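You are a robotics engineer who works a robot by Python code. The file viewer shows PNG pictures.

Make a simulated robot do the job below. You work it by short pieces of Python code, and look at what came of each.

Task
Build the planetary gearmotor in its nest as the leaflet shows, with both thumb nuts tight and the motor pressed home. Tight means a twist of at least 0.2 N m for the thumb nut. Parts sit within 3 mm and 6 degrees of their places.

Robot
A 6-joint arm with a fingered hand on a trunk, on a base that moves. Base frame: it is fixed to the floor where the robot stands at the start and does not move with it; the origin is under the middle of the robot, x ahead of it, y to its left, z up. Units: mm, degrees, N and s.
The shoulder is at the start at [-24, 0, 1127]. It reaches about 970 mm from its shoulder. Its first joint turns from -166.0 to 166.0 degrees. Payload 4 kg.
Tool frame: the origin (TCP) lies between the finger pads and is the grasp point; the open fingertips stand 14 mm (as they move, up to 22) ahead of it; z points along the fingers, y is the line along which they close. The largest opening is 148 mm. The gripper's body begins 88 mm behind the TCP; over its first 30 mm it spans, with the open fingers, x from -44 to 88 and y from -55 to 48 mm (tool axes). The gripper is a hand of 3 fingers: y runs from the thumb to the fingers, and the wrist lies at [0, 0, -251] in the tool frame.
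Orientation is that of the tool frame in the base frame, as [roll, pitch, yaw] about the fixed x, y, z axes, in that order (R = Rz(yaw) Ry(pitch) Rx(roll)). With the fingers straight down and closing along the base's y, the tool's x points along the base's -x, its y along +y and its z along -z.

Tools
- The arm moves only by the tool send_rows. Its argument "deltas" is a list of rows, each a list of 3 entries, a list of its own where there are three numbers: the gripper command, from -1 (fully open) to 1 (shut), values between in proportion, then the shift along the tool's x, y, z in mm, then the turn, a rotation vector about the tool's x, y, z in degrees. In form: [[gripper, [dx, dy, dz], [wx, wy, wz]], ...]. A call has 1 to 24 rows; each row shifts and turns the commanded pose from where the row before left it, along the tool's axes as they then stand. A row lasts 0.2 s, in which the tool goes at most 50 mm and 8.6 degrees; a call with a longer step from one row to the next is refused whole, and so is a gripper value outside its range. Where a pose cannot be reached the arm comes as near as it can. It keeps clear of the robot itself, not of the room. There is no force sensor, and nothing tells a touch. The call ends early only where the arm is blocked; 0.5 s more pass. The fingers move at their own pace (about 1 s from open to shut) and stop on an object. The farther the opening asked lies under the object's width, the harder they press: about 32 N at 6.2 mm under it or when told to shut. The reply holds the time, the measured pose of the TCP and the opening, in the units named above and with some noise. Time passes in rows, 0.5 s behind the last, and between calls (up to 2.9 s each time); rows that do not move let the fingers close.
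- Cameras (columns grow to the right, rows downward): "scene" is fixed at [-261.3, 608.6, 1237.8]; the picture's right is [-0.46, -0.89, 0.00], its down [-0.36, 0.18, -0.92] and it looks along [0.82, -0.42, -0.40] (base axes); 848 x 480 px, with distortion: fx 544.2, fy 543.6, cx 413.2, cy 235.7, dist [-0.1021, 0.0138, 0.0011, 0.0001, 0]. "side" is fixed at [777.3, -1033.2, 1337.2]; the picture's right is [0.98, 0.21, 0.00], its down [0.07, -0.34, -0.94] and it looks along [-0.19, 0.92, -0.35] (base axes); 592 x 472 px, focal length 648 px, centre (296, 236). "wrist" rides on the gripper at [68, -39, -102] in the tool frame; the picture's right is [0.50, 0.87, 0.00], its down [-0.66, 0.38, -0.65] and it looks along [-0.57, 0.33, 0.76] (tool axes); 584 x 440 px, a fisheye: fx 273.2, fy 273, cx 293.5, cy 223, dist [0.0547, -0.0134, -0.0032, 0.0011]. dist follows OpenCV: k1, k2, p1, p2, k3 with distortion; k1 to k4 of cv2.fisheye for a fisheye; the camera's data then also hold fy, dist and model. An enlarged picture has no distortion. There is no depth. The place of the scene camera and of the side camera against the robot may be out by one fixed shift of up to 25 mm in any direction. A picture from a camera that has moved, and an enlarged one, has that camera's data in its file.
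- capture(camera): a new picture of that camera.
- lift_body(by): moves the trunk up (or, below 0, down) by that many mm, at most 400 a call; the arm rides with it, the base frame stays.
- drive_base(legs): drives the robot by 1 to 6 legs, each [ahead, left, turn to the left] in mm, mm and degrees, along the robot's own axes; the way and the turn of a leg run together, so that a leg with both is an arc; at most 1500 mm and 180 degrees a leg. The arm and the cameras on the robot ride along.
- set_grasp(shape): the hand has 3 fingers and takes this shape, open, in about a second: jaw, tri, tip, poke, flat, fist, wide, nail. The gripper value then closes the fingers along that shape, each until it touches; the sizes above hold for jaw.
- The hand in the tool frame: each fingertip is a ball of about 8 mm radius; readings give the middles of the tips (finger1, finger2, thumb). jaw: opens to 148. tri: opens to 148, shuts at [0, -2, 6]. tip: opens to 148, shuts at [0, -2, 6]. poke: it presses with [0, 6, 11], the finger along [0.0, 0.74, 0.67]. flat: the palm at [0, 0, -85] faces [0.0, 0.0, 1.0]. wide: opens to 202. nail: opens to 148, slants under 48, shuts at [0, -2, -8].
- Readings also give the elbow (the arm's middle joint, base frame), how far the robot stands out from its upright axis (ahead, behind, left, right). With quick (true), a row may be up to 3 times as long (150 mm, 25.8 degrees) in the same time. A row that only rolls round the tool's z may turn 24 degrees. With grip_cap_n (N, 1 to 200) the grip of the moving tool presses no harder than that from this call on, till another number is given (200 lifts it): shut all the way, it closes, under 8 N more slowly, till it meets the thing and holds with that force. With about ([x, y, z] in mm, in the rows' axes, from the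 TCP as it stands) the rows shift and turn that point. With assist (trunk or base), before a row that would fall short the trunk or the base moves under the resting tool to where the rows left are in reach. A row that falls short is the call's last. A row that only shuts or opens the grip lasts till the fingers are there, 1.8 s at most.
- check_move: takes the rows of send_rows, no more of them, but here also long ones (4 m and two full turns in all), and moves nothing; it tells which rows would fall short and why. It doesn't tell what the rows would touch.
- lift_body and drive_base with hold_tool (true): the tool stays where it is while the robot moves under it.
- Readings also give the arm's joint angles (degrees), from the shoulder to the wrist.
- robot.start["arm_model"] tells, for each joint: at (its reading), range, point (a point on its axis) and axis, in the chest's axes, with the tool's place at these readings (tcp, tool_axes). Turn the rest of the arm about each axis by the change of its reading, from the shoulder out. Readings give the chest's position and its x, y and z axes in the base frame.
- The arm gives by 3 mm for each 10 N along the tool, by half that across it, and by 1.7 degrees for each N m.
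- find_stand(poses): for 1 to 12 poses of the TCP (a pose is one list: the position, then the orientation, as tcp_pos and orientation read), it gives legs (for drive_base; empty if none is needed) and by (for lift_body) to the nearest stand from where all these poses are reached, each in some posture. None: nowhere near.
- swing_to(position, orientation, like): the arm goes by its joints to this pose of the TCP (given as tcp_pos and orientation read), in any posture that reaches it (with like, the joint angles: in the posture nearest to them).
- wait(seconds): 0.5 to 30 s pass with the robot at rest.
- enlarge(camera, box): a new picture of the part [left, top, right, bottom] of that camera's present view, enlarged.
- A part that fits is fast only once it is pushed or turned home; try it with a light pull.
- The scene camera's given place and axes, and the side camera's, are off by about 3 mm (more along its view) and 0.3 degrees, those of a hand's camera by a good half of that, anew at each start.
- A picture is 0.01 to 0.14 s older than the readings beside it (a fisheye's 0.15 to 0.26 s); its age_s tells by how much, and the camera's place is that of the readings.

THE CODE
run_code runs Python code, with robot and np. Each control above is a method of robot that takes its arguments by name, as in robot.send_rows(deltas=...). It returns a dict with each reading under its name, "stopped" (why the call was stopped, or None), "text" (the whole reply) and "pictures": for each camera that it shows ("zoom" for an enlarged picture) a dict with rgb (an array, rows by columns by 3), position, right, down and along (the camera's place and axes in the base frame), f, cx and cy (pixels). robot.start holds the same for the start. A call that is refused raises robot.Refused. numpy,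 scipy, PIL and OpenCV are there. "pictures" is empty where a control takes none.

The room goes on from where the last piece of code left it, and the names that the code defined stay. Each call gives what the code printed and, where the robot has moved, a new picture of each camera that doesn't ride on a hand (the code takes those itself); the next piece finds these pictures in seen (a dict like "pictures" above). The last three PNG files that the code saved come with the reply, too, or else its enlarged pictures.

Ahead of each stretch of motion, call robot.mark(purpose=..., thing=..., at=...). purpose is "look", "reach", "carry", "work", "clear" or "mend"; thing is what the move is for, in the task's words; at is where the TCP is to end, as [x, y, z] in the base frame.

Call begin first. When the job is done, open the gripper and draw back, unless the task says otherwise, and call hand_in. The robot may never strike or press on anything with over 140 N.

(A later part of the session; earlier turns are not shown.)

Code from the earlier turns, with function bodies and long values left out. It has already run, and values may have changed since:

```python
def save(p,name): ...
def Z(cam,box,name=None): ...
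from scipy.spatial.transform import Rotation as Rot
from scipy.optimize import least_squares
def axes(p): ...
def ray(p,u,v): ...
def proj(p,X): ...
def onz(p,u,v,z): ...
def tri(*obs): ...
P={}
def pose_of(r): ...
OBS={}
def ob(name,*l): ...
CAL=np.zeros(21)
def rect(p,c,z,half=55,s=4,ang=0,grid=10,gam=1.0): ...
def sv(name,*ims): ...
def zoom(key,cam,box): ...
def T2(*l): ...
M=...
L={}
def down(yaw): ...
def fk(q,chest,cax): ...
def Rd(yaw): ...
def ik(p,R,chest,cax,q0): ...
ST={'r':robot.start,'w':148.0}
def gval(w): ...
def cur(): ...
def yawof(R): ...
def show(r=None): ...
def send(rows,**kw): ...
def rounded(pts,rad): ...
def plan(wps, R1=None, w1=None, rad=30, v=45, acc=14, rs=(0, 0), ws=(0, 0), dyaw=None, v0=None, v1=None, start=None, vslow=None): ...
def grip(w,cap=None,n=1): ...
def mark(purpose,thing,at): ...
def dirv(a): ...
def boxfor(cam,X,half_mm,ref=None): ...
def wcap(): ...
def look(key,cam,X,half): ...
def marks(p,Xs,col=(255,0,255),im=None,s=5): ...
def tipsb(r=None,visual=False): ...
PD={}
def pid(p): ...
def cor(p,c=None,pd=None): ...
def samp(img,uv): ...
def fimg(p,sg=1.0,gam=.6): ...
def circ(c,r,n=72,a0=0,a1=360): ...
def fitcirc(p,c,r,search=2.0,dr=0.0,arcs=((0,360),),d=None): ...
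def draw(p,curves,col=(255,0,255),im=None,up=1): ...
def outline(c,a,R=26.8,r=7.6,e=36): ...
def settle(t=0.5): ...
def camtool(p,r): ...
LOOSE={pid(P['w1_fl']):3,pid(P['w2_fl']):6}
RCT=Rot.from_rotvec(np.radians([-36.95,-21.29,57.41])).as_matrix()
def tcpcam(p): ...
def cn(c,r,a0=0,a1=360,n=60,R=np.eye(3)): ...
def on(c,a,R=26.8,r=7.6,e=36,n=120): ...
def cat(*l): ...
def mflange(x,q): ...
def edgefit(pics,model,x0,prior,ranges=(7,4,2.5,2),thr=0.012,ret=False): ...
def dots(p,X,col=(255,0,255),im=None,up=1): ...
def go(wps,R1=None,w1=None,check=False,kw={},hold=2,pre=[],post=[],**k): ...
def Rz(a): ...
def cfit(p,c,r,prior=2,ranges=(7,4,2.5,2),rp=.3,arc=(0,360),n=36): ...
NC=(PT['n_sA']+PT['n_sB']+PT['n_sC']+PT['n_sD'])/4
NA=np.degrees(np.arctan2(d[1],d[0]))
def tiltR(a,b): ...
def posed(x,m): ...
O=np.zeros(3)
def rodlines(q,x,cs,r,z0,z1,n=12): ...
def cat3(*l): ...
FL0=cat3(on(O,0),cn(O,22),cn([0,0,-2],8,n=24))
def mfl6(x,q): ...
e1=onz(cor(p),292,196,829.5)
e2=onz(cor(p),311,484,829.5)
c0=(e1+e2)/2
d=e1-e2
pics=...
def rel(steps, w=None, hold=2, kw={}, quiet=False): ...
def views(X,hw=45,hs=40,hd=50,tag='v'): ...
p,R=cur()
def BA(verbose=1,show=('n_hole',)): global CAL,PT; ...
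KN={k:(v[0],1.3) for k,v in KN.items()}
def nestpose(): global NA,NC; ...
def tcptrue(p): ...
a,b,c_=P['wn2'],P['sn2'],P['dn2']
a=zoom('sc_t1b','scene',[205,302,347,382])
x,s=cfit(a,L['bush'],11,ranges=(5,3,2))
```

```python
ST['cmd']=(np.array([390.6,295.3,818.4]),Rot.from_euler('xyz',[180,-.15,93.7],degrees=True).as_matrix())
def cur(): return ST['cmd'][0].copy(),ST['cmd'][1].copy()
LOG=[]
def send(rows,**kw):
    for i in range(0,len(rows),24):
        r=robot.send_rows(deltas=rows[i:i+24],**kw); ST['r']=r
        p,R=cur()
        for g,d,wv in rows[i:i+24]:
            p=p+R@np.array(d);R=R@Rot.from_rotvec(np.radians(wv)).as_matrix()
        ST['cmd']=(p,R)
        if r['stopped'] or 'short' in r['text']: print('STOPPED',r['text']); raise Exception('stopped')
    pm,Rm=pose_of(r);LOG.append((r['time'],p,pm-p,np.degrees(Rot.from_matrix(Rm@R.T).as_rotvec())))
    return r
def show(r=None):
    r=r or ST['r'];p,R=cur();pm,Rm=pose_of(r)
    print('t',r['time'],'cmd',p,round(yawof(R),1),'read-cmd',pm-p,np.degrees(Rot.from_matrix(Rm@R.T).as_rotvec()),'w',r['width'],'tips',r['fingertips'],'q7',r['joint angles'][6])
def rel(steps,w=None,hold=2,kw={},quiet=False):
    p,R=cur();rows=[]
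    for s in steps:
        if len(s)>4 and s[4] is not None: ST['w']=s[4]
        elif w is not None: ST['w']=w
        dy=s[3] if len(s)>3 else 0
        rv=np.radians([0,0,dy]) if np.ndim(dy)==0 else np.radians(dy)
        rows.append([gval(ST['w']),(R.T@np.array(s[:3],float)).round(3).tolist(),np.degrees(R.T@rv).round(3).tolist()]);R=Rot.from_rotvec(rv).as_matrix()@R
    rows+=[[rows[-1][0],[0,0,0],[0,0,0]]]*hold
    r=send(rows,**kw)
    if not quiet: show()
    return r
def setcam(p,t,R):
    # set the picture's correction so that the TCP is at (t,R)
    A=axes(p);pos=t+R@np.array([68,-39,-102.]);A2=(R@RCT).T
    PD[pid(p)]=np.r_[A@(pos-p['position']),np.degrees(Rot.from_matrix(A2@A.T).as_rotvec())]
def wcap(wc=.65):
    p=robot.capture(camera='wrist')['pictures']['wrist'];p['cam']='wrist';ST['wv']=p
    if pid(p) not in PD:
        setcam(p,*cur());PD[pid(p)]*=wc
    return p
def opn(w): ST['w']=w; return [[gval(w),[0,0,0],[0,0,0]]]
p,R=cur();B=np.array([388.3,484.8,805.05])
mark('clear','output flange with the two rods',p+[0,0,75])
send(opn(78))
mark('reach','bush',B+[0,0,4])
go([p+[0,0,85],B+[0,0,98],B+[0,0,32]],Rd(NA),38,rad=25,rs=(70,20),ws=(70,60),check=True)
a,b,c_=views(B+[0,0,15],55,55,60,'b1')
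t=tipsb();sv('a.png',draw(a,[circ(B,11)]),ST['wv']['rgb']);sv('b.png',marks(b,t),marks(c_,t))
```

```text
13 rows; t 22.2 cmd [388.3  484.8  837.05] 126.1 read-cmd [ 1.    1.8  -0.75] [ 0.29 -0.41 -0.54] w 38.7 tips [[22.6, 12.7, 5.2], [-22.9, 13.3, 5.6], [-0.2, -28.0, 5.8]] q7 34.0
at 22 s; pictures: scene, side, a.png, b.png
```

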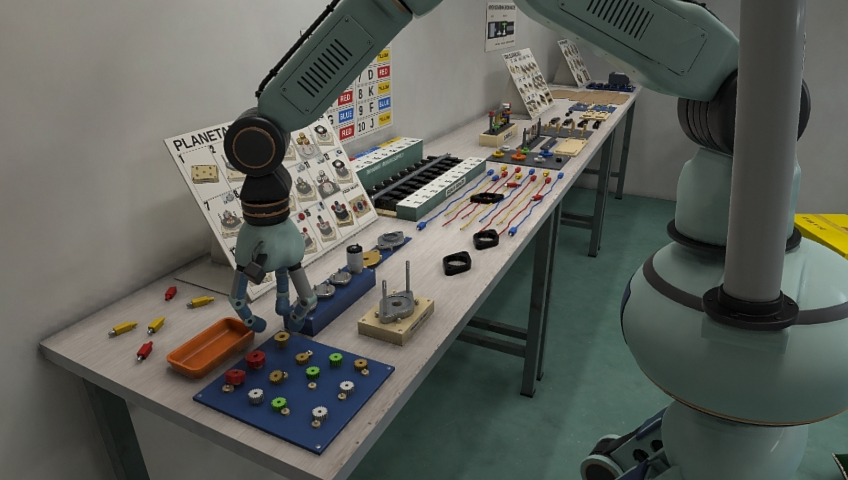

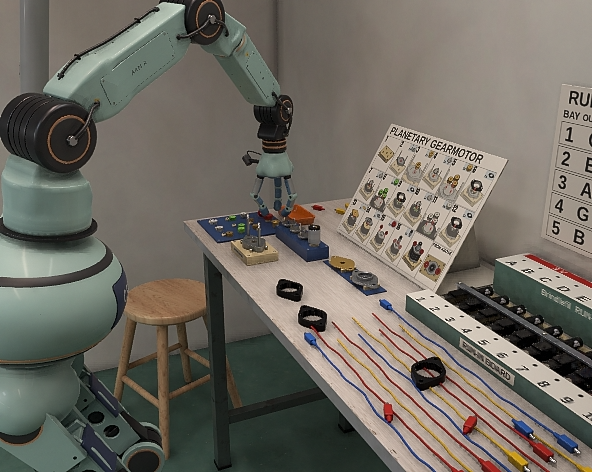

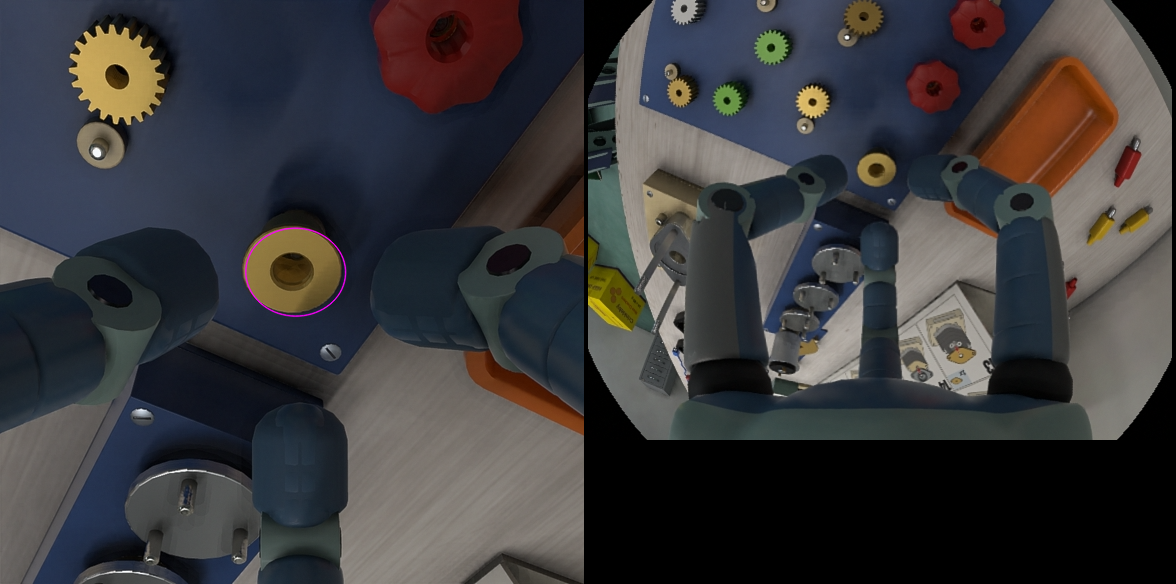

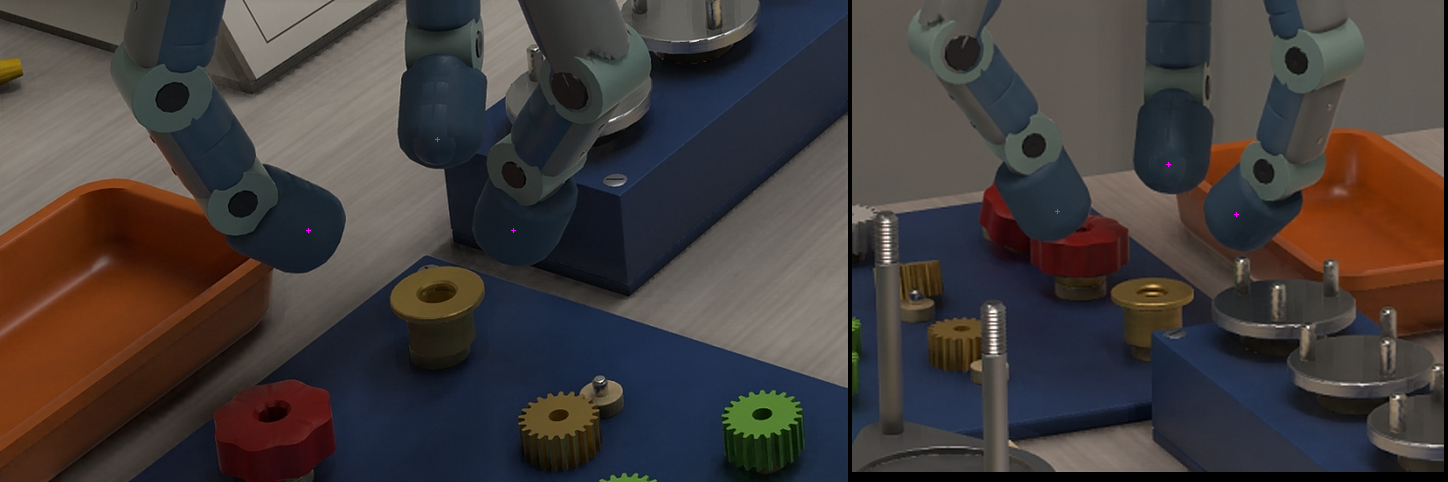

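```python
def gear0(N=21,rt=9.05,rr=7.5,ht=0.27,hr=0.78,bore=2.25):
    X=[];Nn=[]
    for k in range(N):
        R=Rz(360*k/N)
        for sg in(1,-1):
            a=np.array([rr,sg*hr,0]);b=np.array([rt,sg*ht,0]);t=(b-a)/np.linalg.norm(b-a);n=sg*np.array([-t[1],t[0],0])
            for f in(.35,.7): X.append(R@(a+(b-a)*f));Nn.append(R@n)
    return cat3((np.array(X),np.array(Nn)),cn(O,bore,n=24))
G0=gear0()
def phase(p,c,r,N,arc=(0,360),R=np.eye(3),dr=.25):
    a=np.radians(np.arange(arc[0],arc[1],.5));im=fimg(p,.6).mean(2,keepdims=True);v=0
    for rr in(r-dr,r,r+dr):
        v=v+samp(im,proj(cor(p),np.array(c)+rr*np.c_[np.cos(a),np.sin(a),0*a]@R.T))[:,0]
    v=v-np.convolve(np.r_[v[-40:],v,v[:40]] if arc[1]-arc[0]==360 else np.pad(v,40,'reflect'),np.ones(81)/81,'valid')
    z=(v*np.exp(1j*N*a)).mean();return np.degrees(np.angle(z))/N%(360/N),abs(z)/3
def fitgear(pics,c,tilt=(0,0),prior=(1.5,1.5,1.5,3,0,0),ph=None):
    pics=pics if isinstance(pics,list) else [pics];c=np.array(c,float)
    p=pics[0];pxmm=p['f']/np.linalg.norm(c-p['position'])
    # centre from the teeth's contrast
    best=None;a=np.radians(np.arange(0,360,2.));im=fimg(p,.7).max(2,keepdims=True);Rt=tiltR(*tilt);U=np.c_[np.cos(a),np.sin(a),0*a]@Rt.T;q=cor(p)
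    for span,k in((1.6,17),(.2,9)):
        g=np.linspace(-span,span,k);Gd=np.array([(x,y,0) for x in g for y in g]);V=0
        for rr in(8.0,8.4): V=V+samp(im,proj(q,((c+Gd)[:,None]+rr*U[None]).reshape(-1,3)))[:,0].reshape(len(Gd),-1)
        zz=(V*np.exp(21j*a)).mean(1);i=abs(zz).argmax();c=c+Gd[i];ph0=np.degrees(np.angle(zz[i]))/21
    rg=max(1.5,.45*pxmm)
    x,s=edgefit(pics,lambda x,q:posed(x,G0),[*c,ph0,*tilt],prior,ranges=(rg,rg*.7,rg*.6));x[3]%=360/21
    return x,s
ims=[]
for k in ['Y1','Y2','G1','G2','W2']:
    try: p=look('wb_'+k,'wrist',L[k],16)
    except Exception as e: print(k,e);continue
    x,s=fitgear(p,L[k],prior=(1.5,1.5,0,3,0,0));print(k,'w',x,s);ims.append(dots(p,posed(x,G0)[0])[::2,::2])
    if s[0]>.6: OBS[k]=[('wb_'+k,*proj(cor(p),x[:3])[0])]
    else: OBS[k]=[]
    x,s=fitgear(P['sc_t2'],L[k],prior=(1.5,1.5,0,3,0,0));print(k,'s',x,s);OBS[k]+=[('sc_t2',*proj(cor(P['sc_t2']),x[:3])[0]),M[k][1]]
sv('a.png',*ims)
ob('pY1',*M['pY1'],('wb1',96,153));ob('rk3',('wb1',142,417),('sc_t1b',638,95));ob('rk4',('sc_t1b',495,52),('sc_car',101,424));ob('trB',('wb1',331,352))
x,s=cfit(P['wb1'],B,11,rp=.01);ob('bush',('wb1',*proj(cor(P['wb1']),x[:3])[0]),M['bush'][1])
x,s=cfit(P['sc_t1b'],B,11,rp=.01);ob('bush',('sc_t1b',*proj(cor(P['sc_t1b']),x[:3])[0]))
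BA(show=('n_hole','bush','Y1','Y2','G1','G2','W2','pY1','rk3'));nestpose()
print(tcptrue(P['wb1'])[0]-cur()[0],Rot.from_matrix(tcptrue(P['wb1'])[1]).as_euler('xyz',degrees=True))
a=look('wb_Y3','wrist',L['Y3'],22);b=look('wb_nB','wrist',L['nutB'],25);sv('b.png',a['rgb'],b['rgb'])
a=look('wb_car','wrist',[460,400,820],55);sv('c.png',a['rgb'])
```

```text
Y1 w [339.38 469.22 796.33  15.07   0.     0.  ] (0.56, 0.81)
Y1 s [339.97 470.14 796.33  14.67   0.     0.  ] (0.99, 0.13)
Y2 w [290.94 401.39 796.4   15.33   0.     0.  ] (0.69, 0.63)
Y2 s [291.37 403.33 796.4   14.77   0.     0.  ] (1.0, 0.14)
G1 w [313.43 428.84 800.14  15.27   0.     0.  ] (0.54, 0.73)
G1 s [314.11 430.31 800.14  14.72   0.     0.  ] (1.0, 0.13)
G2 w [303.3  464.95 796.33  15.11   0.     0.  ] (0.6, 0.67)
G2 s [303.96 466.29 796.33  14.66   0.     0.  ] (1.0, 0.15)
W2 w [254.51 434.73 796.29  14.96   0.     0.  ] (0.61, 0.6)
W2 s [255.47 436.86 796.29  14.75   0.     0.  ] (1.0, 0.19)
[[-12.77, 1.87, 1.75], [-0.13, 0.43, -0.2], [-0.38, 0.18, -0.11], [-0.11, -0.32, -1.19], [-0.05, 0.03, -0.08], [0.85, -0.08, 0.52], [0.09, -0.09, -0.08]] 147.5872268653997
[[ 318.4   517.7   939.     -1.04   -0.53   -0.52   -0.25   -0.05    0.37]
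 [ 334.3  -111.1  1157.2     0.45    0.27    0.21    0.02   -0.08   -0.04]
 [ 346.6   361.    920.5     0.25    0.77    0.43    0.07   -0.04    0.03]
 [ 346.7   359.6   933.3    -0.39   -0.44   -0.94   -0.03    0.04   -0.  ]
 [ 501.8    -6.8  1156.3     1.21    1.08   -0.74   -0.1    -0.19   -0.04]
 [ 637.9   -26.9   899.9    -0.38    0.27   -0.61    0.09    0.04   -0.08]
 [ 650.1   -62.4   972.      0.31    0.38   -0.38    0.16   -0.02    0.11]
 [ 650.8   -60.5   906.4     0.11   -1.53    1.31   -0.12    0.02    0.03]]
n_hole [381.45 306.21 802.91] [[0.2, 0.2], [0.3, -0.3]]
rk3 [406.95 434.94 811.24] [[-0.0, -0.0], [-0.0, 0.0], [2.3, 1.7], [0.2, -0.8]]
Y1 [340.11 470.14 796.23] [[-0.1, 0.0], [-0.6, 0.7]]
G1 [314.03 430.22 800.14] [[0.5, 0.1], [-0.0, 0.0]]
G2 [303.98 466.21 796.28] [[0.3, 0.1], [-0.4, 0.4]]
W2 [255.48 436.83 796.27] [[25.6, 0.6], [0.1, -0.0], [-0.1, 0.1]]
Y2 [291.34 403.33 796.37] [[18.2, -5.4], [0.0, 0.2], [-0.2, 0.2]]
pY1 [351.05 456.59 794.59] [[2.3, 0.5], [-1.0, -0.5], [3.9, 1.7]]
bush [388.12 484.63 804.98] [[2.6, 2.0], [-1.2, 0.4], [0.9, 0.2]]
nest [381.45 306.25 803.15] 126.14069374105243
[0.8  0.22 0.16] [179.84   0.06 125.97]
at 22 s; pictures: a.png, b.png, c.png
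```

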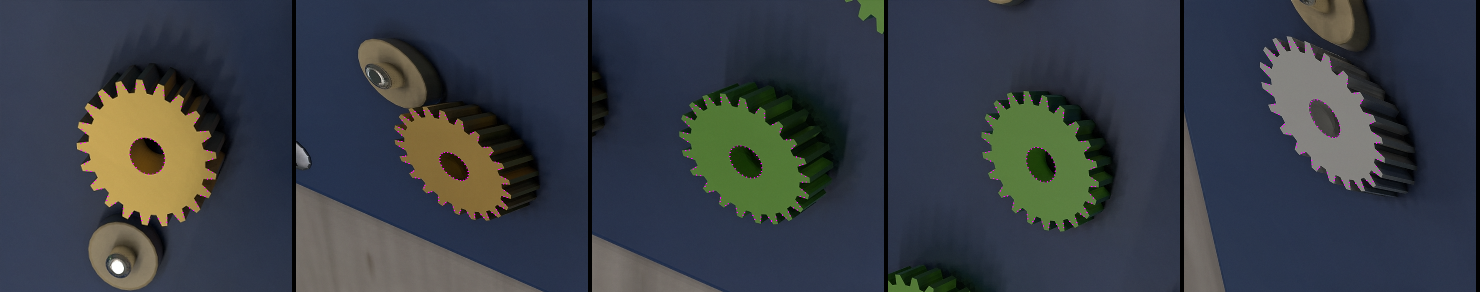

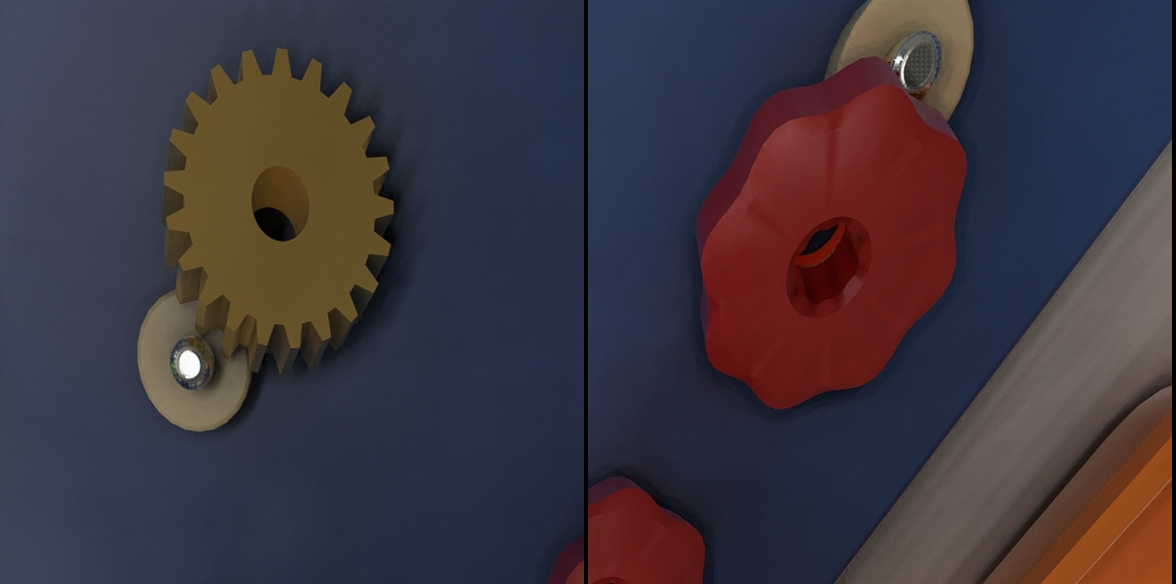

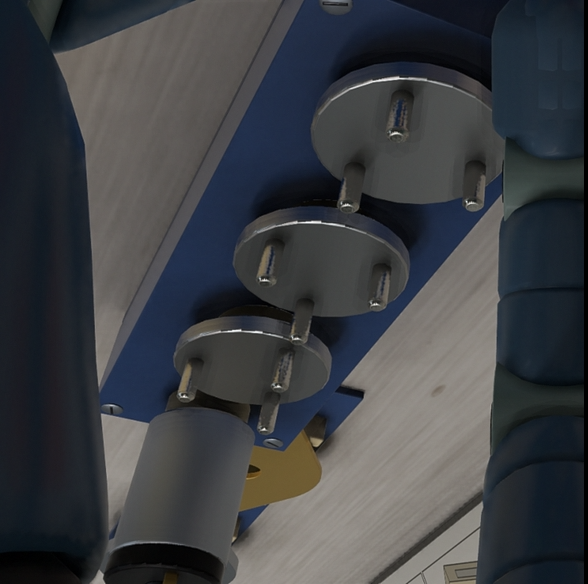

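```python
del OBS['rk4'];PT.pop('rk4',None)
def gearp(x,q): return posed(x,gear0(21,9.05,7.5,x[6],x[7],x[8]))
p=P['wb_Y1'];x,s=fitgear(p,L['Y1'],prior=(1.5,1.5,0,3,0,0))
x,s=edgefit([p],gearp,[*x,.27,.78,2.25],[1,1,0,2,0,0,.3,.3,.3],ranges=(6,4,3));print(x,s)
sv('a.png',rect(p,x[:2],x[2],half=11,s=30,ang=x[3],grid=1))
G0=gear0(21,9.05,7.5,x[6],x[7],x[8])
for k in ['Y1','Y2','G1','G2','W2']:
    p=P['wb_'+k];x,s=fitgear(p,L[k],prior=(1.5,1.5,0,3,0,0));print(k,x,s)
    OBS[k]=[o for o in OBS[k] if o[0][0]!='w']+[('wb_'+k,*proj(cor(p),x[:3])[0])]
BA(show=('n_hole','bush','Y1','Y2','G1','G2','W2','pY1','rk3'));nestpose()
print(tcptrue(P['wb1'])[0]-cur()[0],Rot.from_matrix(tcptrue(P['wb1'])[1]).as_euler('xyz',degrees=True))
```

```text
[339.38 469.22 796.33  15.05   0.     0.     0.41   0.78   2.27] (1.0, 0.21)
Y1 [339.38 469.22 796.33  15.06   0.     0.  ] (1.0, 0.17)
Y2 [290.95 401.39 796.4   15.2    0.     0.  ] (1.0, 0.17)
G1 [313.43 428.84 800.14  15.21   0.     0.  ] (1.0, 0.18)
G2 [303.31 464.95 796.33  15.09   0.     0.  ] (1.0, 0.11)
W2 [254.48 434.69 796.29  15.13   0.     0.  ] (1.0, 0.16)
[[-13.02, 1.76, 2.27], [-0.29, 0.22, -0.02], [-0.35, 0.19, -0.1], [-0.31, -0.16, -1.12], [-0.03, 0.01, -0.1], [0.89, -0.22, 0.66], [0.09, -0.07, -0.12]] 36.51621337800019
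[[ 318.4   517.7   939.     -0.07   -0.34   -0.18   -0.01    0.03   -0.07]
 [ 334.3  -111.1  1157.2     0.5     0.28    0.32    0.02   -0.08   -0.02]
 [ 346.6   361.    920.5     0.32    0.95    0.47    0.08   -0.05    0.03]
 [ 346.7   359.6   933.3    -0.33   -0.28   -0.9    -0.02    0.03    0.  ]
 [ 501.8    -6.8  1156.3     1.21    1.12   -0.66   -0.1    -0.19   -0.01]
 [ 637.9   -26.9   899.9    -0.43    0.28   -0.59    0.09    0.04   -0.07]
 [ 650.1   -62.4   972.      0.29    0.43   -0.4     0.15   -0.02    0.12]
 [ 650.8   -60.5   906.4     0.08   -1.54    1.33   -0.12    0.02    0.03]]
n_hole [381.64 306.12 802.81] [[0.2, 0.2], [0.3, -0.3]]
rk3 [407.2  434.96 811.02] [[-0.2, 0.4], [0.0, 0.1], [-0.2, 0.1], [-0.0, -0.4]]
Y1 [340.54 470.16 796.09] [[-0.5, -0.3], [-0.3, 0.7], [-0.2, 0.0]]
G1 [314.31 430.24 800.05] [[0.1, 0.0], [0.0, -0.1], [0.0, -0.0]]
G2 [304.48 466.24 796.08] [[-0.3, -0.2], [0.2, 0.5], [-0.1, -0.0]]
W2 [255.75 436.72 796.2 ] [[0.2, -0.3], [-0.2, 0.1], [0.1, -0.1]]
Y2 [291.74 403.18 796.27] [[0.0, -0.3], [0.0, 0.3], [0.0, -0.1]]
pY1 [351.57 456.95 794.42] [[0.4, 0.5], [-0.2, -0.8], [0.3, 0.3]]
bush [388.78 484.81 804.78] [[-0.0, 0.0], [-0.3, 0.3], [-0.2, -0.2]]
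nest [381.63 306.17 803.06] 126.1152125540953
[1.87 0.68 0.37] [179.51   0.15 125.59]
at 22 s; pictures: a.png
```

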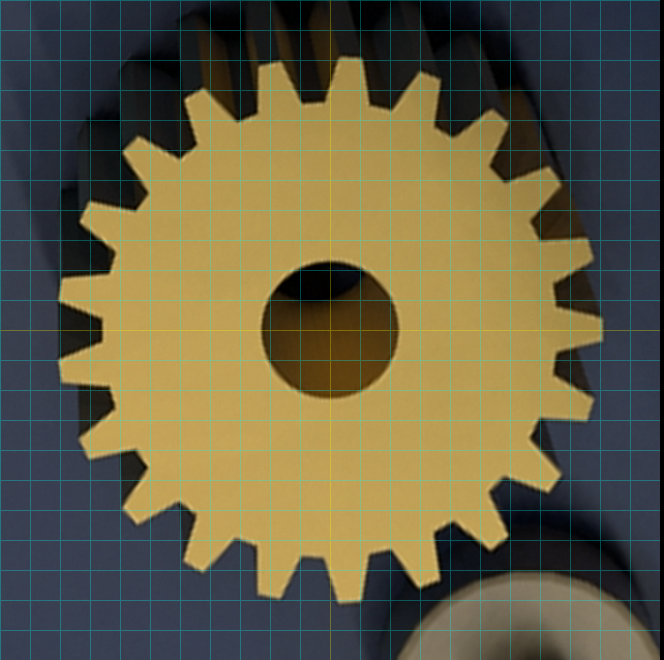

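```python
def sync(p):
    t,R=tcptrue(p);ST['cmd']=(t,R);return t,R
sync(P['wb1']);B=PT['bush'].copy()
mark('reach','bush',B+[0,0,4.2])
go([B+[0,0,20],B+[0,0,4.2]],Rd(NA),34,v=14,acc=6,rad=8,hold=0)
grip(0,cap=7)
a,b,c_=views(B,35,40,45,'b2')
t=tipsb();sv('a.png',draw(a,[circ(B,11)]),marks(b,t))
```

```text
5 rows; t 23.5 cmd [388.78 484.81 808.98] 126.1 read-cmd [-0.88 -0.41  0.02] [-0.1   0.3   0.39] w 32.5 tips [[21.5, 11.7, 6.7], [-21.8, 11.9, 5.8], [0.2, -24.8, 5.6]] q7 32.4
t 24.8 cmd [388.78 484.81 808.98] 126.1 read-cmd [-0.88 -0.41  0.02] [-0.04  0.22  0.39] w 18.2 tips [[13.9, 9.0, 5.8], [-13.7, 8.0, 5.4], [-0.2, -17.0, 6.0]] q7 32.4
at 25 s; pictures: scene, side, a.png
```

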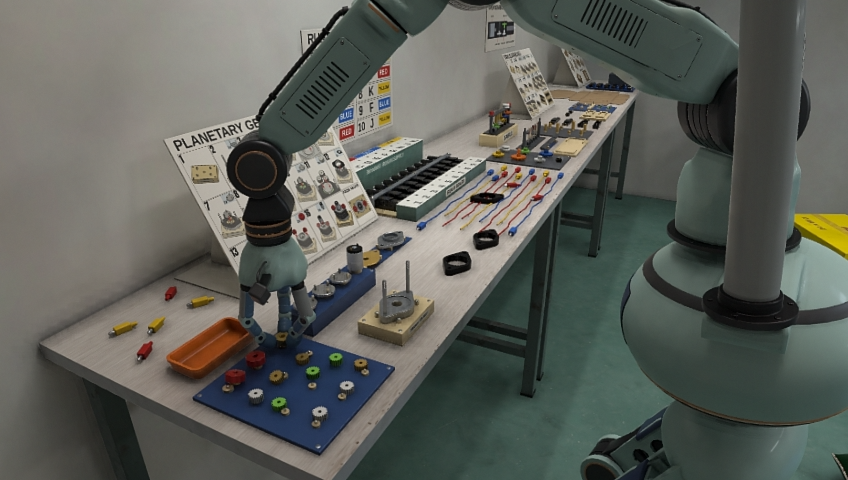

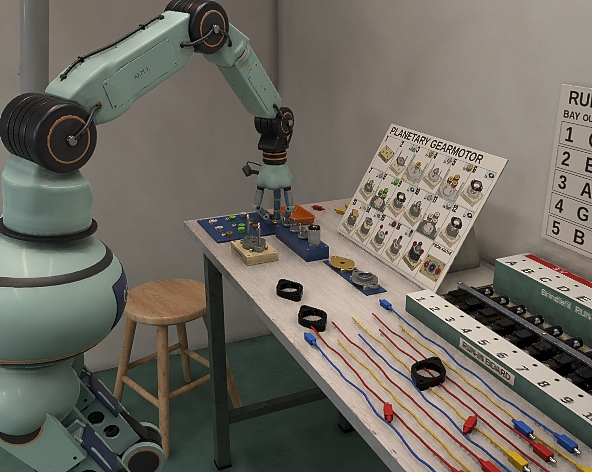

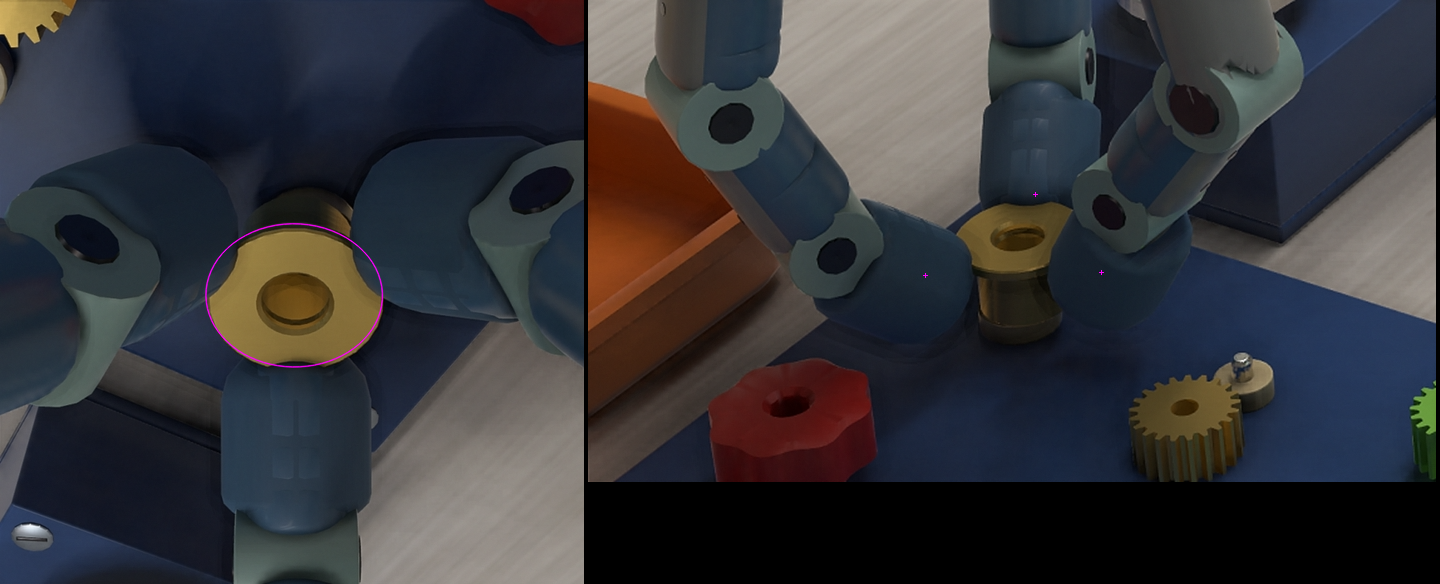

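```python
a=look('sF','scene',[*NC[:2],835],50);b=look('dF','side',[*NC[:2],835],62)
FLx,s=edgefit([a,b],mfl6,[*NC[:2],816.9,NA,0,0],[3,3,3,3,.2,.2]);print('flange',FLx,s)
sv('c.png',dots(a,mfl6(FLx,cor(a))[0]),dots(b,mfl6(FLx,cor(b))[0]))
C=FLx[:3].copy()
p,R=cur();mark('carry','bush',[*C[:2],828])
go([p+[0,0,88],[*C[:2],902],[*C[:2],838]],Rd(NA),rad=28,vslow=((10,8),(30,14)),check=True)
a,b,c_=views([*C[:2],820],62,35,45,'b3')
sv('a.png',a['rgb']);sv('b.png',b['rgb'],c_['rgb'])
```

```text
flange [381.25 306.73 816.82 125.89  -0.23  -0.05] (0.77, 0.4)
14 rows; t 27.7 cmd [381.25 306.73 838.  ] 126.1 read-cmd [-0.15 -0.63 -0.5 ] [-0.1   0.3   0.39] w 16.8 tips [[11.8, 6.0, 4.2], [-11.5, 6.0, 5.4], [0.9, -14.0, 5.3]] q7 26.7
at 28 s; pictures: scene, side, c.png, a.png, b.png
```

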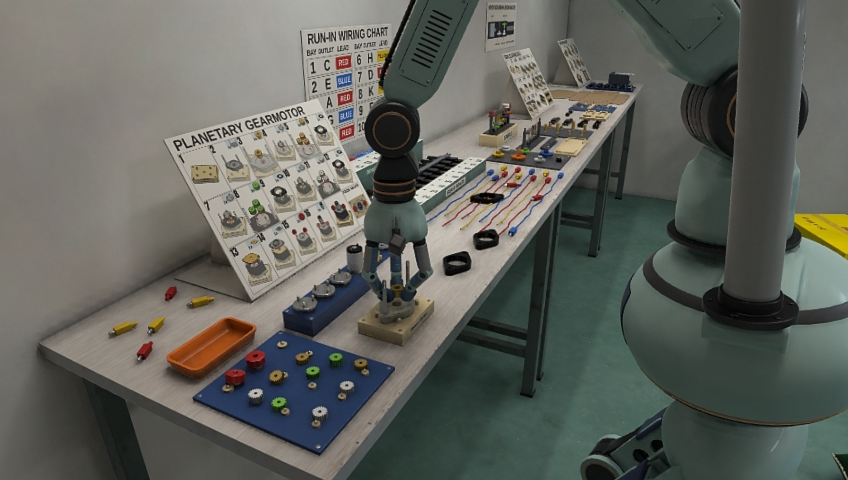

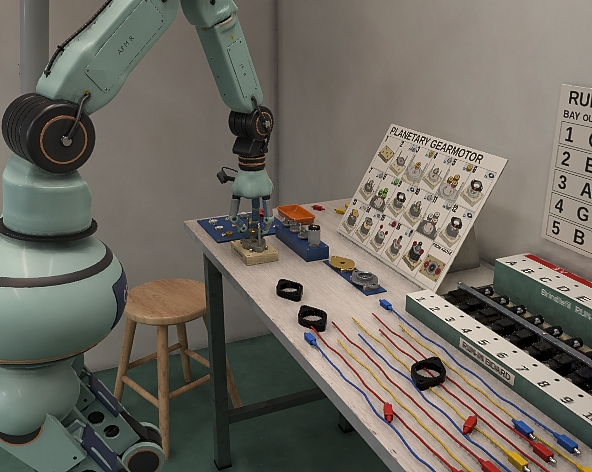

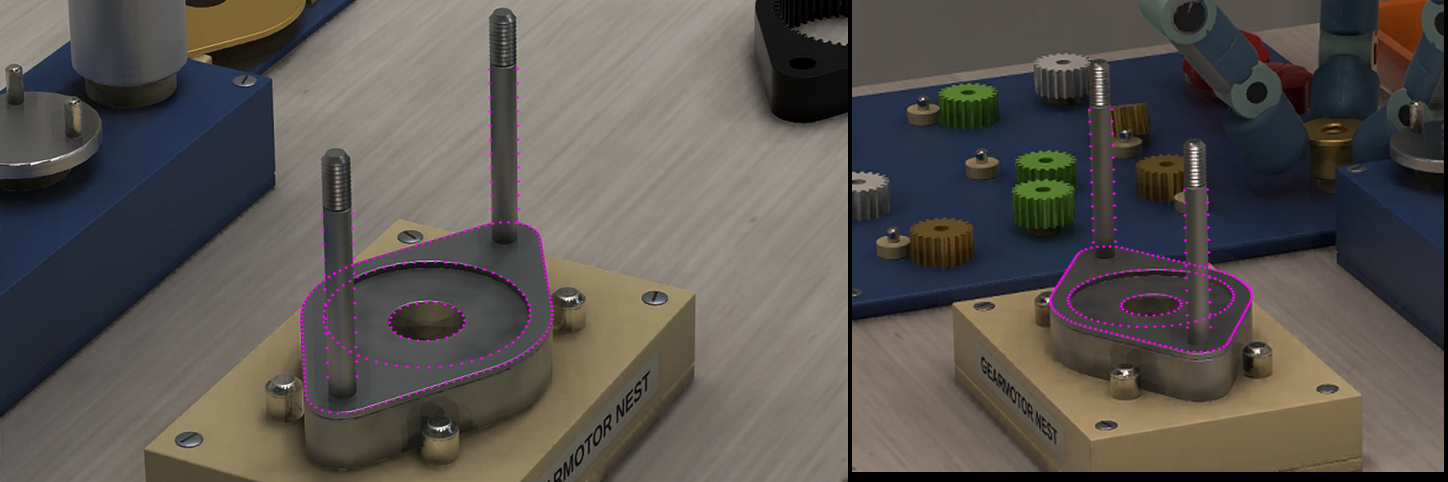

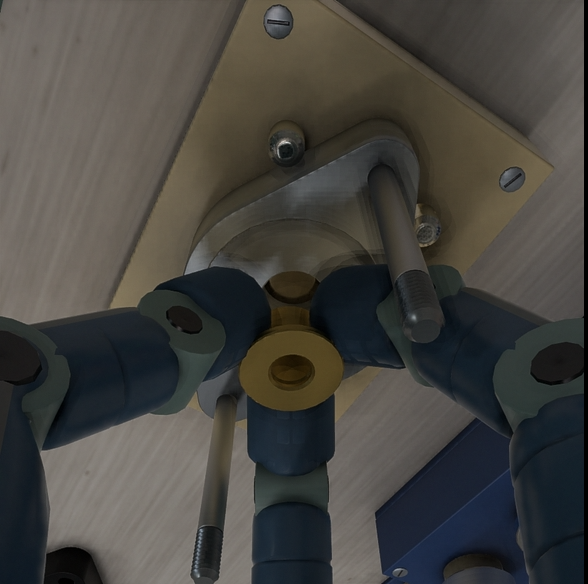

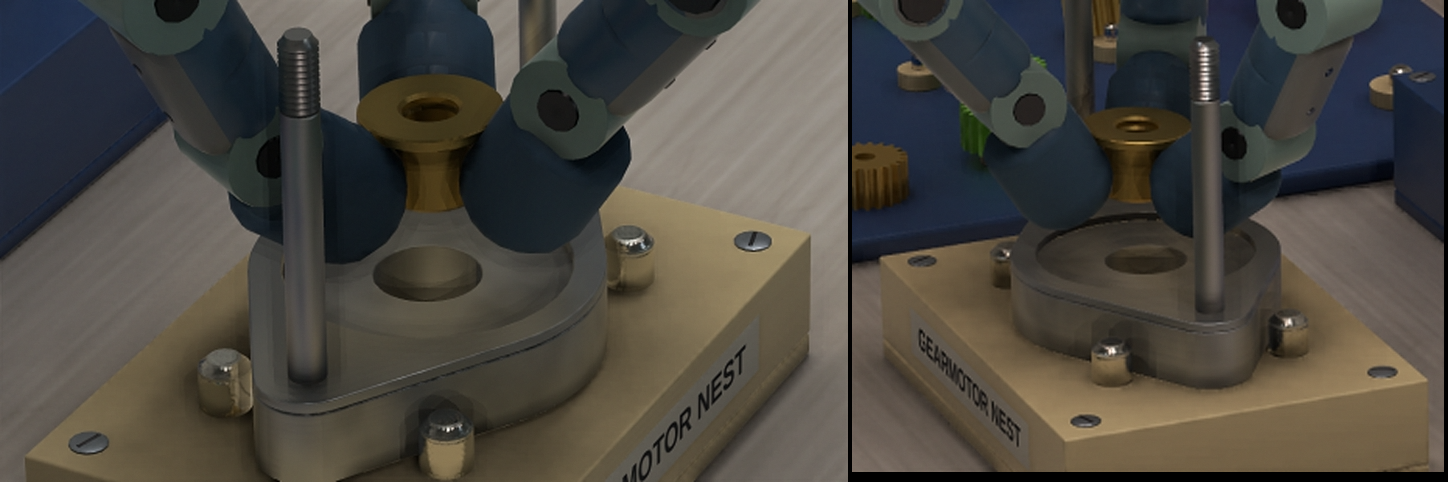

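```python
def seg(a,b,n=14):
    a=np.array(a,float);b=np.array(b,float);t=(b-a)/np.linalg.norm(b-a);X=a+(b-a)*np.linspace(.05,.95,n)[:,None]
    return X,np.tile(np.cross(t,[0,0,1.]),(n,1)),np.tile(t,(n,1))
def anchor(ps,model,ranges=(8,5,3,2),sig=(.9,.9,.9,.25,.25,.25),thr=.012,show=True):
    ps=ps if isinstance(ps,list) else [ps];key=pid(ps[0]);e0=PD.get(key,np.zeros(6)).copy();e=e0.copy();sig=np.array(sig);ims=[fimg(p,.9) for p in ps]
    for rg in ranges:
        data=[]
        for p,im in zip(ps,ims):
            q=cor(p,None,{key:e});X,N,T=cat3(model(q));vis=(X-q['position'])@q['along']>10;X,T=X[vis],T[vis]
            uv=proj(q,X);tt=proj(q,X+.1*T)-uv;nn=np.c_[tt[:,1],-tt[:,0]];nn/=np.linalg.norm(nn,axis=1,keepdims=True)+1e-9
            o=np.arange(-rg,rg+.01,.25);G=uv[:,None]+o[None,:,None]*nn[:,None]
            g=np.linalg.norm(samp(im,G+.75*nn[:,None])-samp(im,G-.75*nn[:,None]),axis=2)
            i=(g*(1-.35*(o/rg)**2)).argmax(1);gm=g[np.arange(len(i)),i];H,W=im.shape[:2]
            ok=(gm>thr)&(i>0)&(i<len(o)-1)&(uv[:,0]>2)&(uv[:,0]<W-3)&(uv[:,1]>2)&(uv[:,1]<H-3)
            data.append((X[ok],(uv+o[i][:,None]*nn)[ok],nn[ok],np.minimum(1,gm/(3*thr))[ok]))
        def f(y): return np.concatenate([(y-e0)/sig]+[((proj(cor(p,None,{key:y}),X)-E)*nn).sum(1)*wt/1.0 for p,(X,E,nn,wt) in zip(ps,data) if len(X)])
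        s=least_squares(f,e,loss='cauchy',f_scale=max(.8,rg/3),max_nfev=15);e=s.x
    PD[key]=e;r=f(e)[6:];t,R=tcptrue(ps[0])
    if show: print('anchor: n',len(r),'in',round(np.mean(abs(r)<.8),2),'true-cmd',t-cur()[0],np.degrees(Rot.from_matrix(R@cur()[1].T).as_rotvec()))
    return t,R
NZ=802.85
def nestmodel():
    cs=[PT['n_s'+k] for k in 'ABCD'];l=[cn([c[0],c[1],NZ+.1],2.9,n=24) for c in cs]
    cs=[np.r_[PT['n_c'+k][:2],NZ] for k in 'ABCD'];l+=[seg(cs[i],cs[(i+1)%4],20) for i in range(4)];return cat3(*l)
def mfl6(x,q,z0=4): return posed(x,cat3(FL0,rodlines(q,x,[(36,0),(-36,0)],2.8,z0,42)))
NM=nestmodel()
def stat0(q): return cat3(NM,mfl6(FLx,q))
anchor(P['wb3'],stat0)
def mbush(x,q): return posed(x,cat3(cn(O,11,n=48),cn(O,x[6],n=24)))
c0,e=T2(('wb3',292,371),('sb3',430,107),('db3',1137-852,124));print(c0,e)
x,s=edgefit([P['wb3'],P['sb3'],P['db3']],mbush,[*c0,0,0,0,4.7],[2,2,2,0,4,4,.5],ranges=(5,3,2));print(x,s)
bot=x[:3]+tiltR(x[4],x[5])@[0,0,-14];print('bottom',bot,'hole',C)
Rb=tiltR(x[4],x[5])
sv('a.png',dots(P['wb3'],np.r_[stat0(cor(P['wb3']))[0],mbush(x,0)[0]]),dots(P['sb3'],np.r_[mbush(x,0)[0],cn(bot,7.8,R=Rb)[0],cn(C-[0,0,2],8)[0]]))
```

```text
anchor: n 304 in 0.79 true-cmd [-0.08 -0.61  0.91] [-0.34 -0.31  0.48]
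[380.21 306.67 843.37] [0.38 0.38 0.19]
[380.54 306.41 843.23   0.    -1.45   2.5    4.21] (0.59, 0.56)
bottom [379.92 306.06 829.25] hole [381.25 306.73 816.82]
at 28 s; pictures: a.png
```

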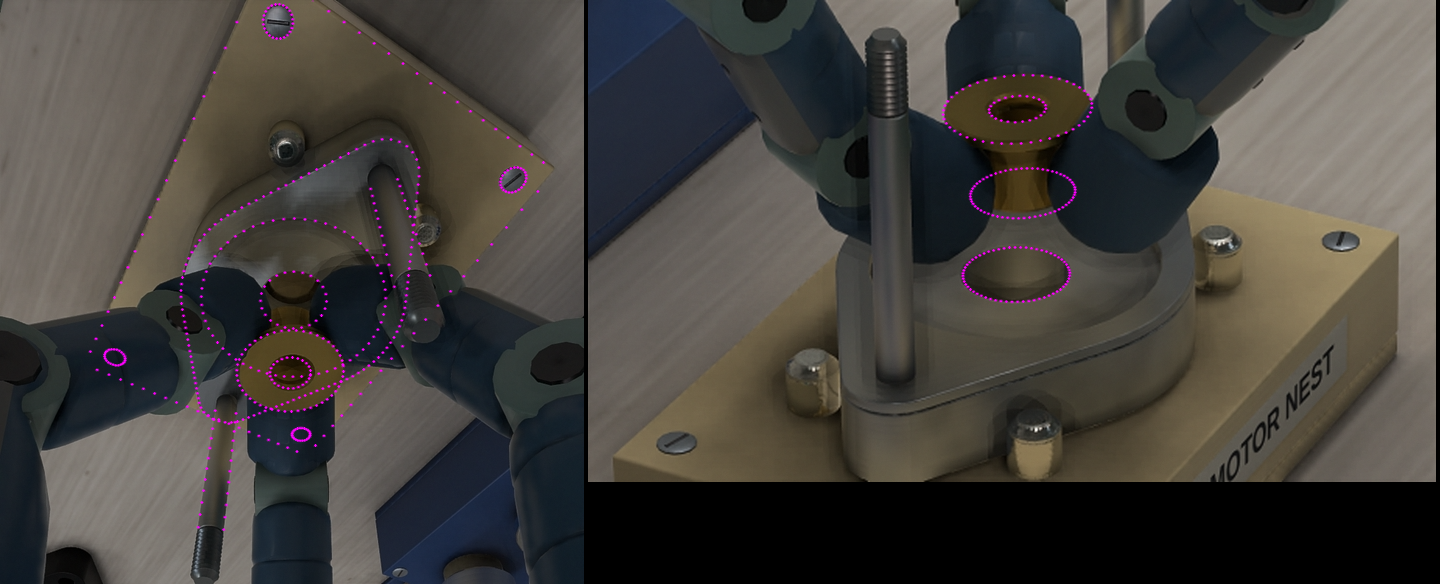

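```python
sync(P['wb3']);p,R=cur();mark('carry','bush',p+[1,.55,-6.5])
rel([(1.0,.55,-2.5),(0,0,-2.7),(0,0,-1.3),(0,0,0,0,18.5)],hold=2)
a,b,c_=views([*C[:2],820],62,35,45,'b4')
anchor(a,stat0)
sv('a.png',a['rgb']);sv('b.png',b['rgb'],c_['rgb'])
```

```text
t 29.2 cmd [382.18 306.66 832.41] 126.6 read-cmd [-1.98  2.04  0.09] [ 0.24  0.61 -0.1 ] w 18.2 tips [[12.8, 6.7, 5.2], [-12.9, 6.2, 5.2], [-0.6, -15.6, 5.2]] q7 26.9
anchor: n 304 in 0.82 true-cmd [-0.61  0.31 -0.47] [ 0.09 -0.12  0.05]
at 29 s; pictures: scene, side, a.png, b.png
```

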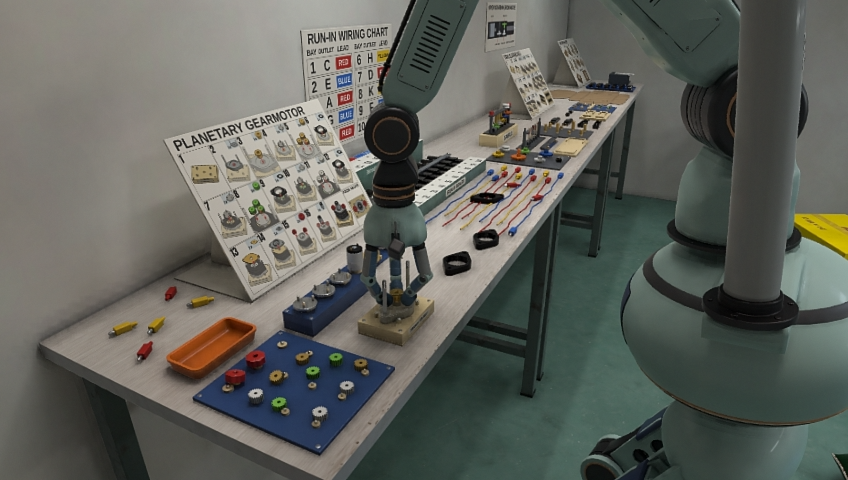

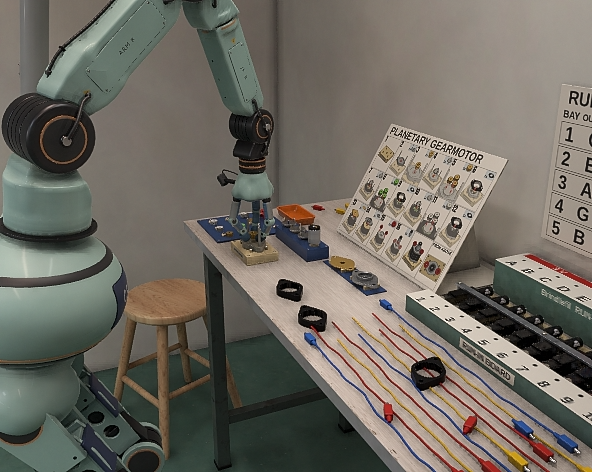

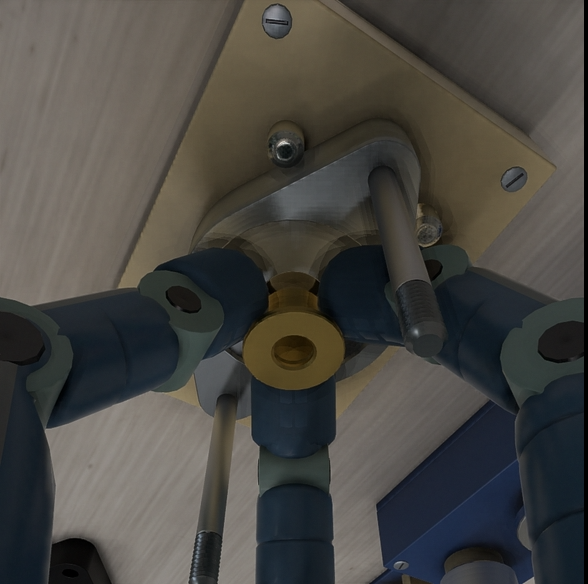

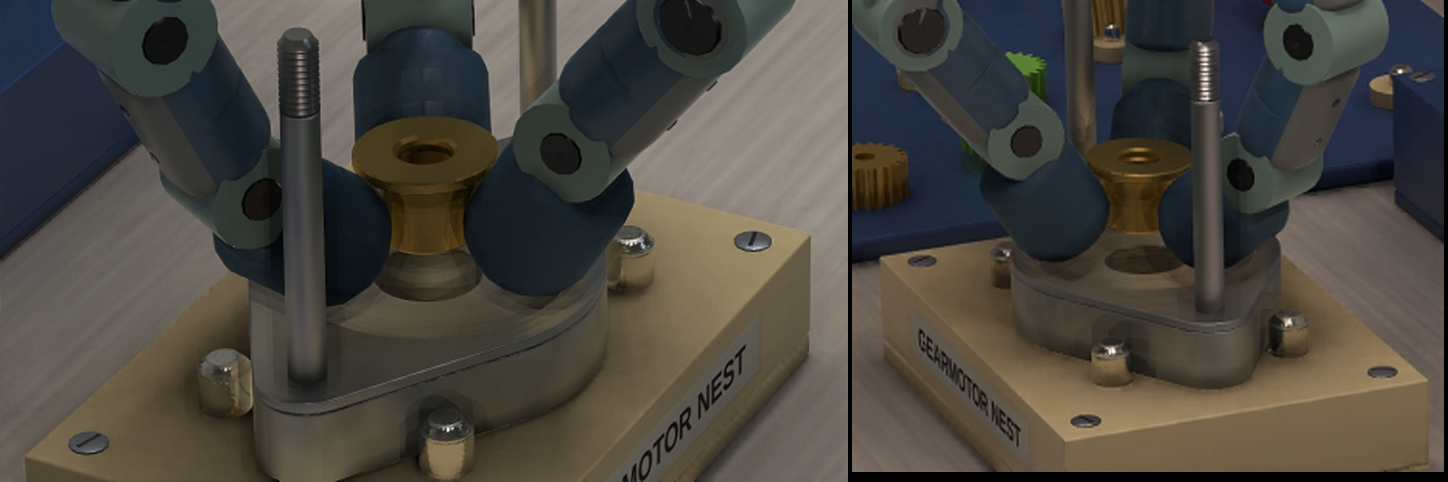

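```python
c0,e=T2(('wb4',293,351),('sb4',425,151),('db4',1140-852,156));print(c0,e)
def mbush(x,q): return posed(x,cat3(cn(O,11,n=48),cn(O,x[6],n=24)))
x,s=edgefit([P['wb4'],P['sb4'],P['db4']],mbush,[*c0,0,0,0,4.5],[2,2,2,0,4,4,.5],ranges=(5,3,2));print(x,s)
bot=x[:3]+tiltR(x[4],x[5])@[0,0,-13.5];print('bottom',bot,'hole',C)
Rb=tiltR(x[4],x[5])
a=look('tmp','scene',[*C[:2],823],18);b=look('tmp2','side',[*C[:2],823],18)
sv('a.png',*[dots(p,np.r_[mbush(x,0)[0],cn(bot,7.6,R=Rb)[0],cn(C-[0,0,2],8)[0]]) for p in (a,b)])
```

```text
[380.18 307.4  836.21] [0.34 0.26 0.17]
[380.46 307.23 836.22   0.    -0.53   2.46   4.14] (0.51, 0.72)
bottom [379.88 307.1  822.74] hole [381.25 306.73 816.82]
at 29 s; pictures: a.png
```

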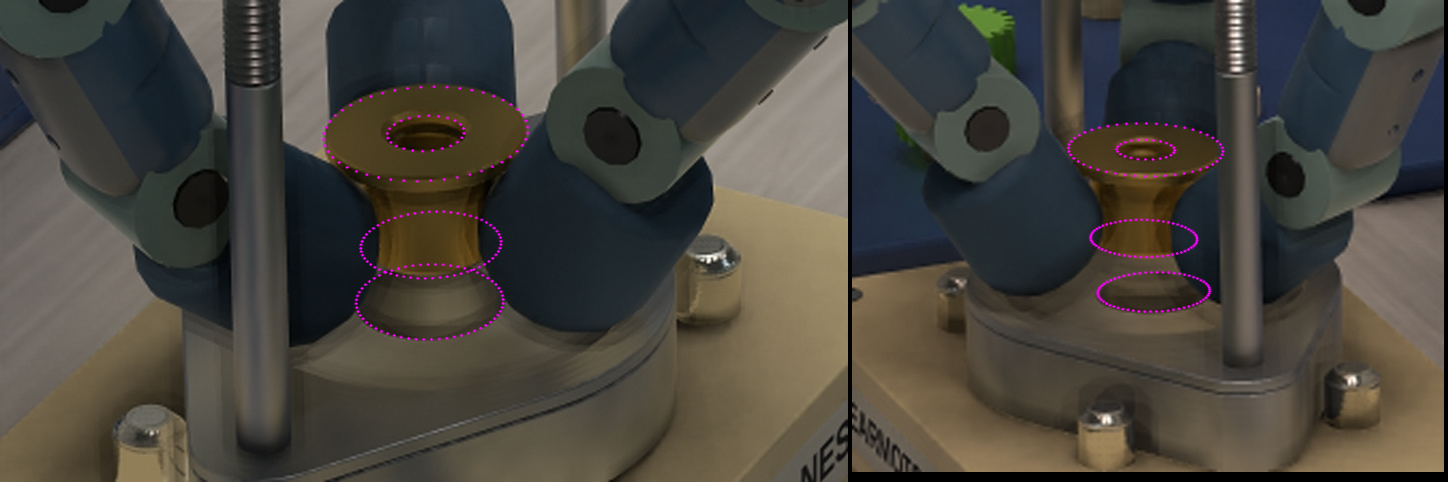

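```python
p,R=cur();mark('carry','bush',p+[1.1,-.45,-.6])
rel([(1.1,-.45,-.6),(0,0,0),(0,0,0,0,21.7),(0,0,0)],hold=1)
a,b,c_=views([*C[:2],820],62,22,22,'b5')
anchor(a,stat0)
sv('b.png',*[dots(p,cn(C-[0,0,2],8)[0]) for p in (b,c_)])
```

```text
t 30.5 cmd [383.28 306.21 831.81] 126.6 read-cmd [-1.18  0.69 -0.51] [ 0.29  0.53 -0.1 ] w 21.3 tips [[13.8, 6.6, 3.6], [-14.5, 6.9, 4.5], [-0.3, -16.8, 4.9]] q7 26.7
anchor: n 319 in 0.76 true-cmd [-0.84  0.34 -0.72] [-0.07 -0.27  0.03]
at 31 s; pictures: scene, side, b.png
```

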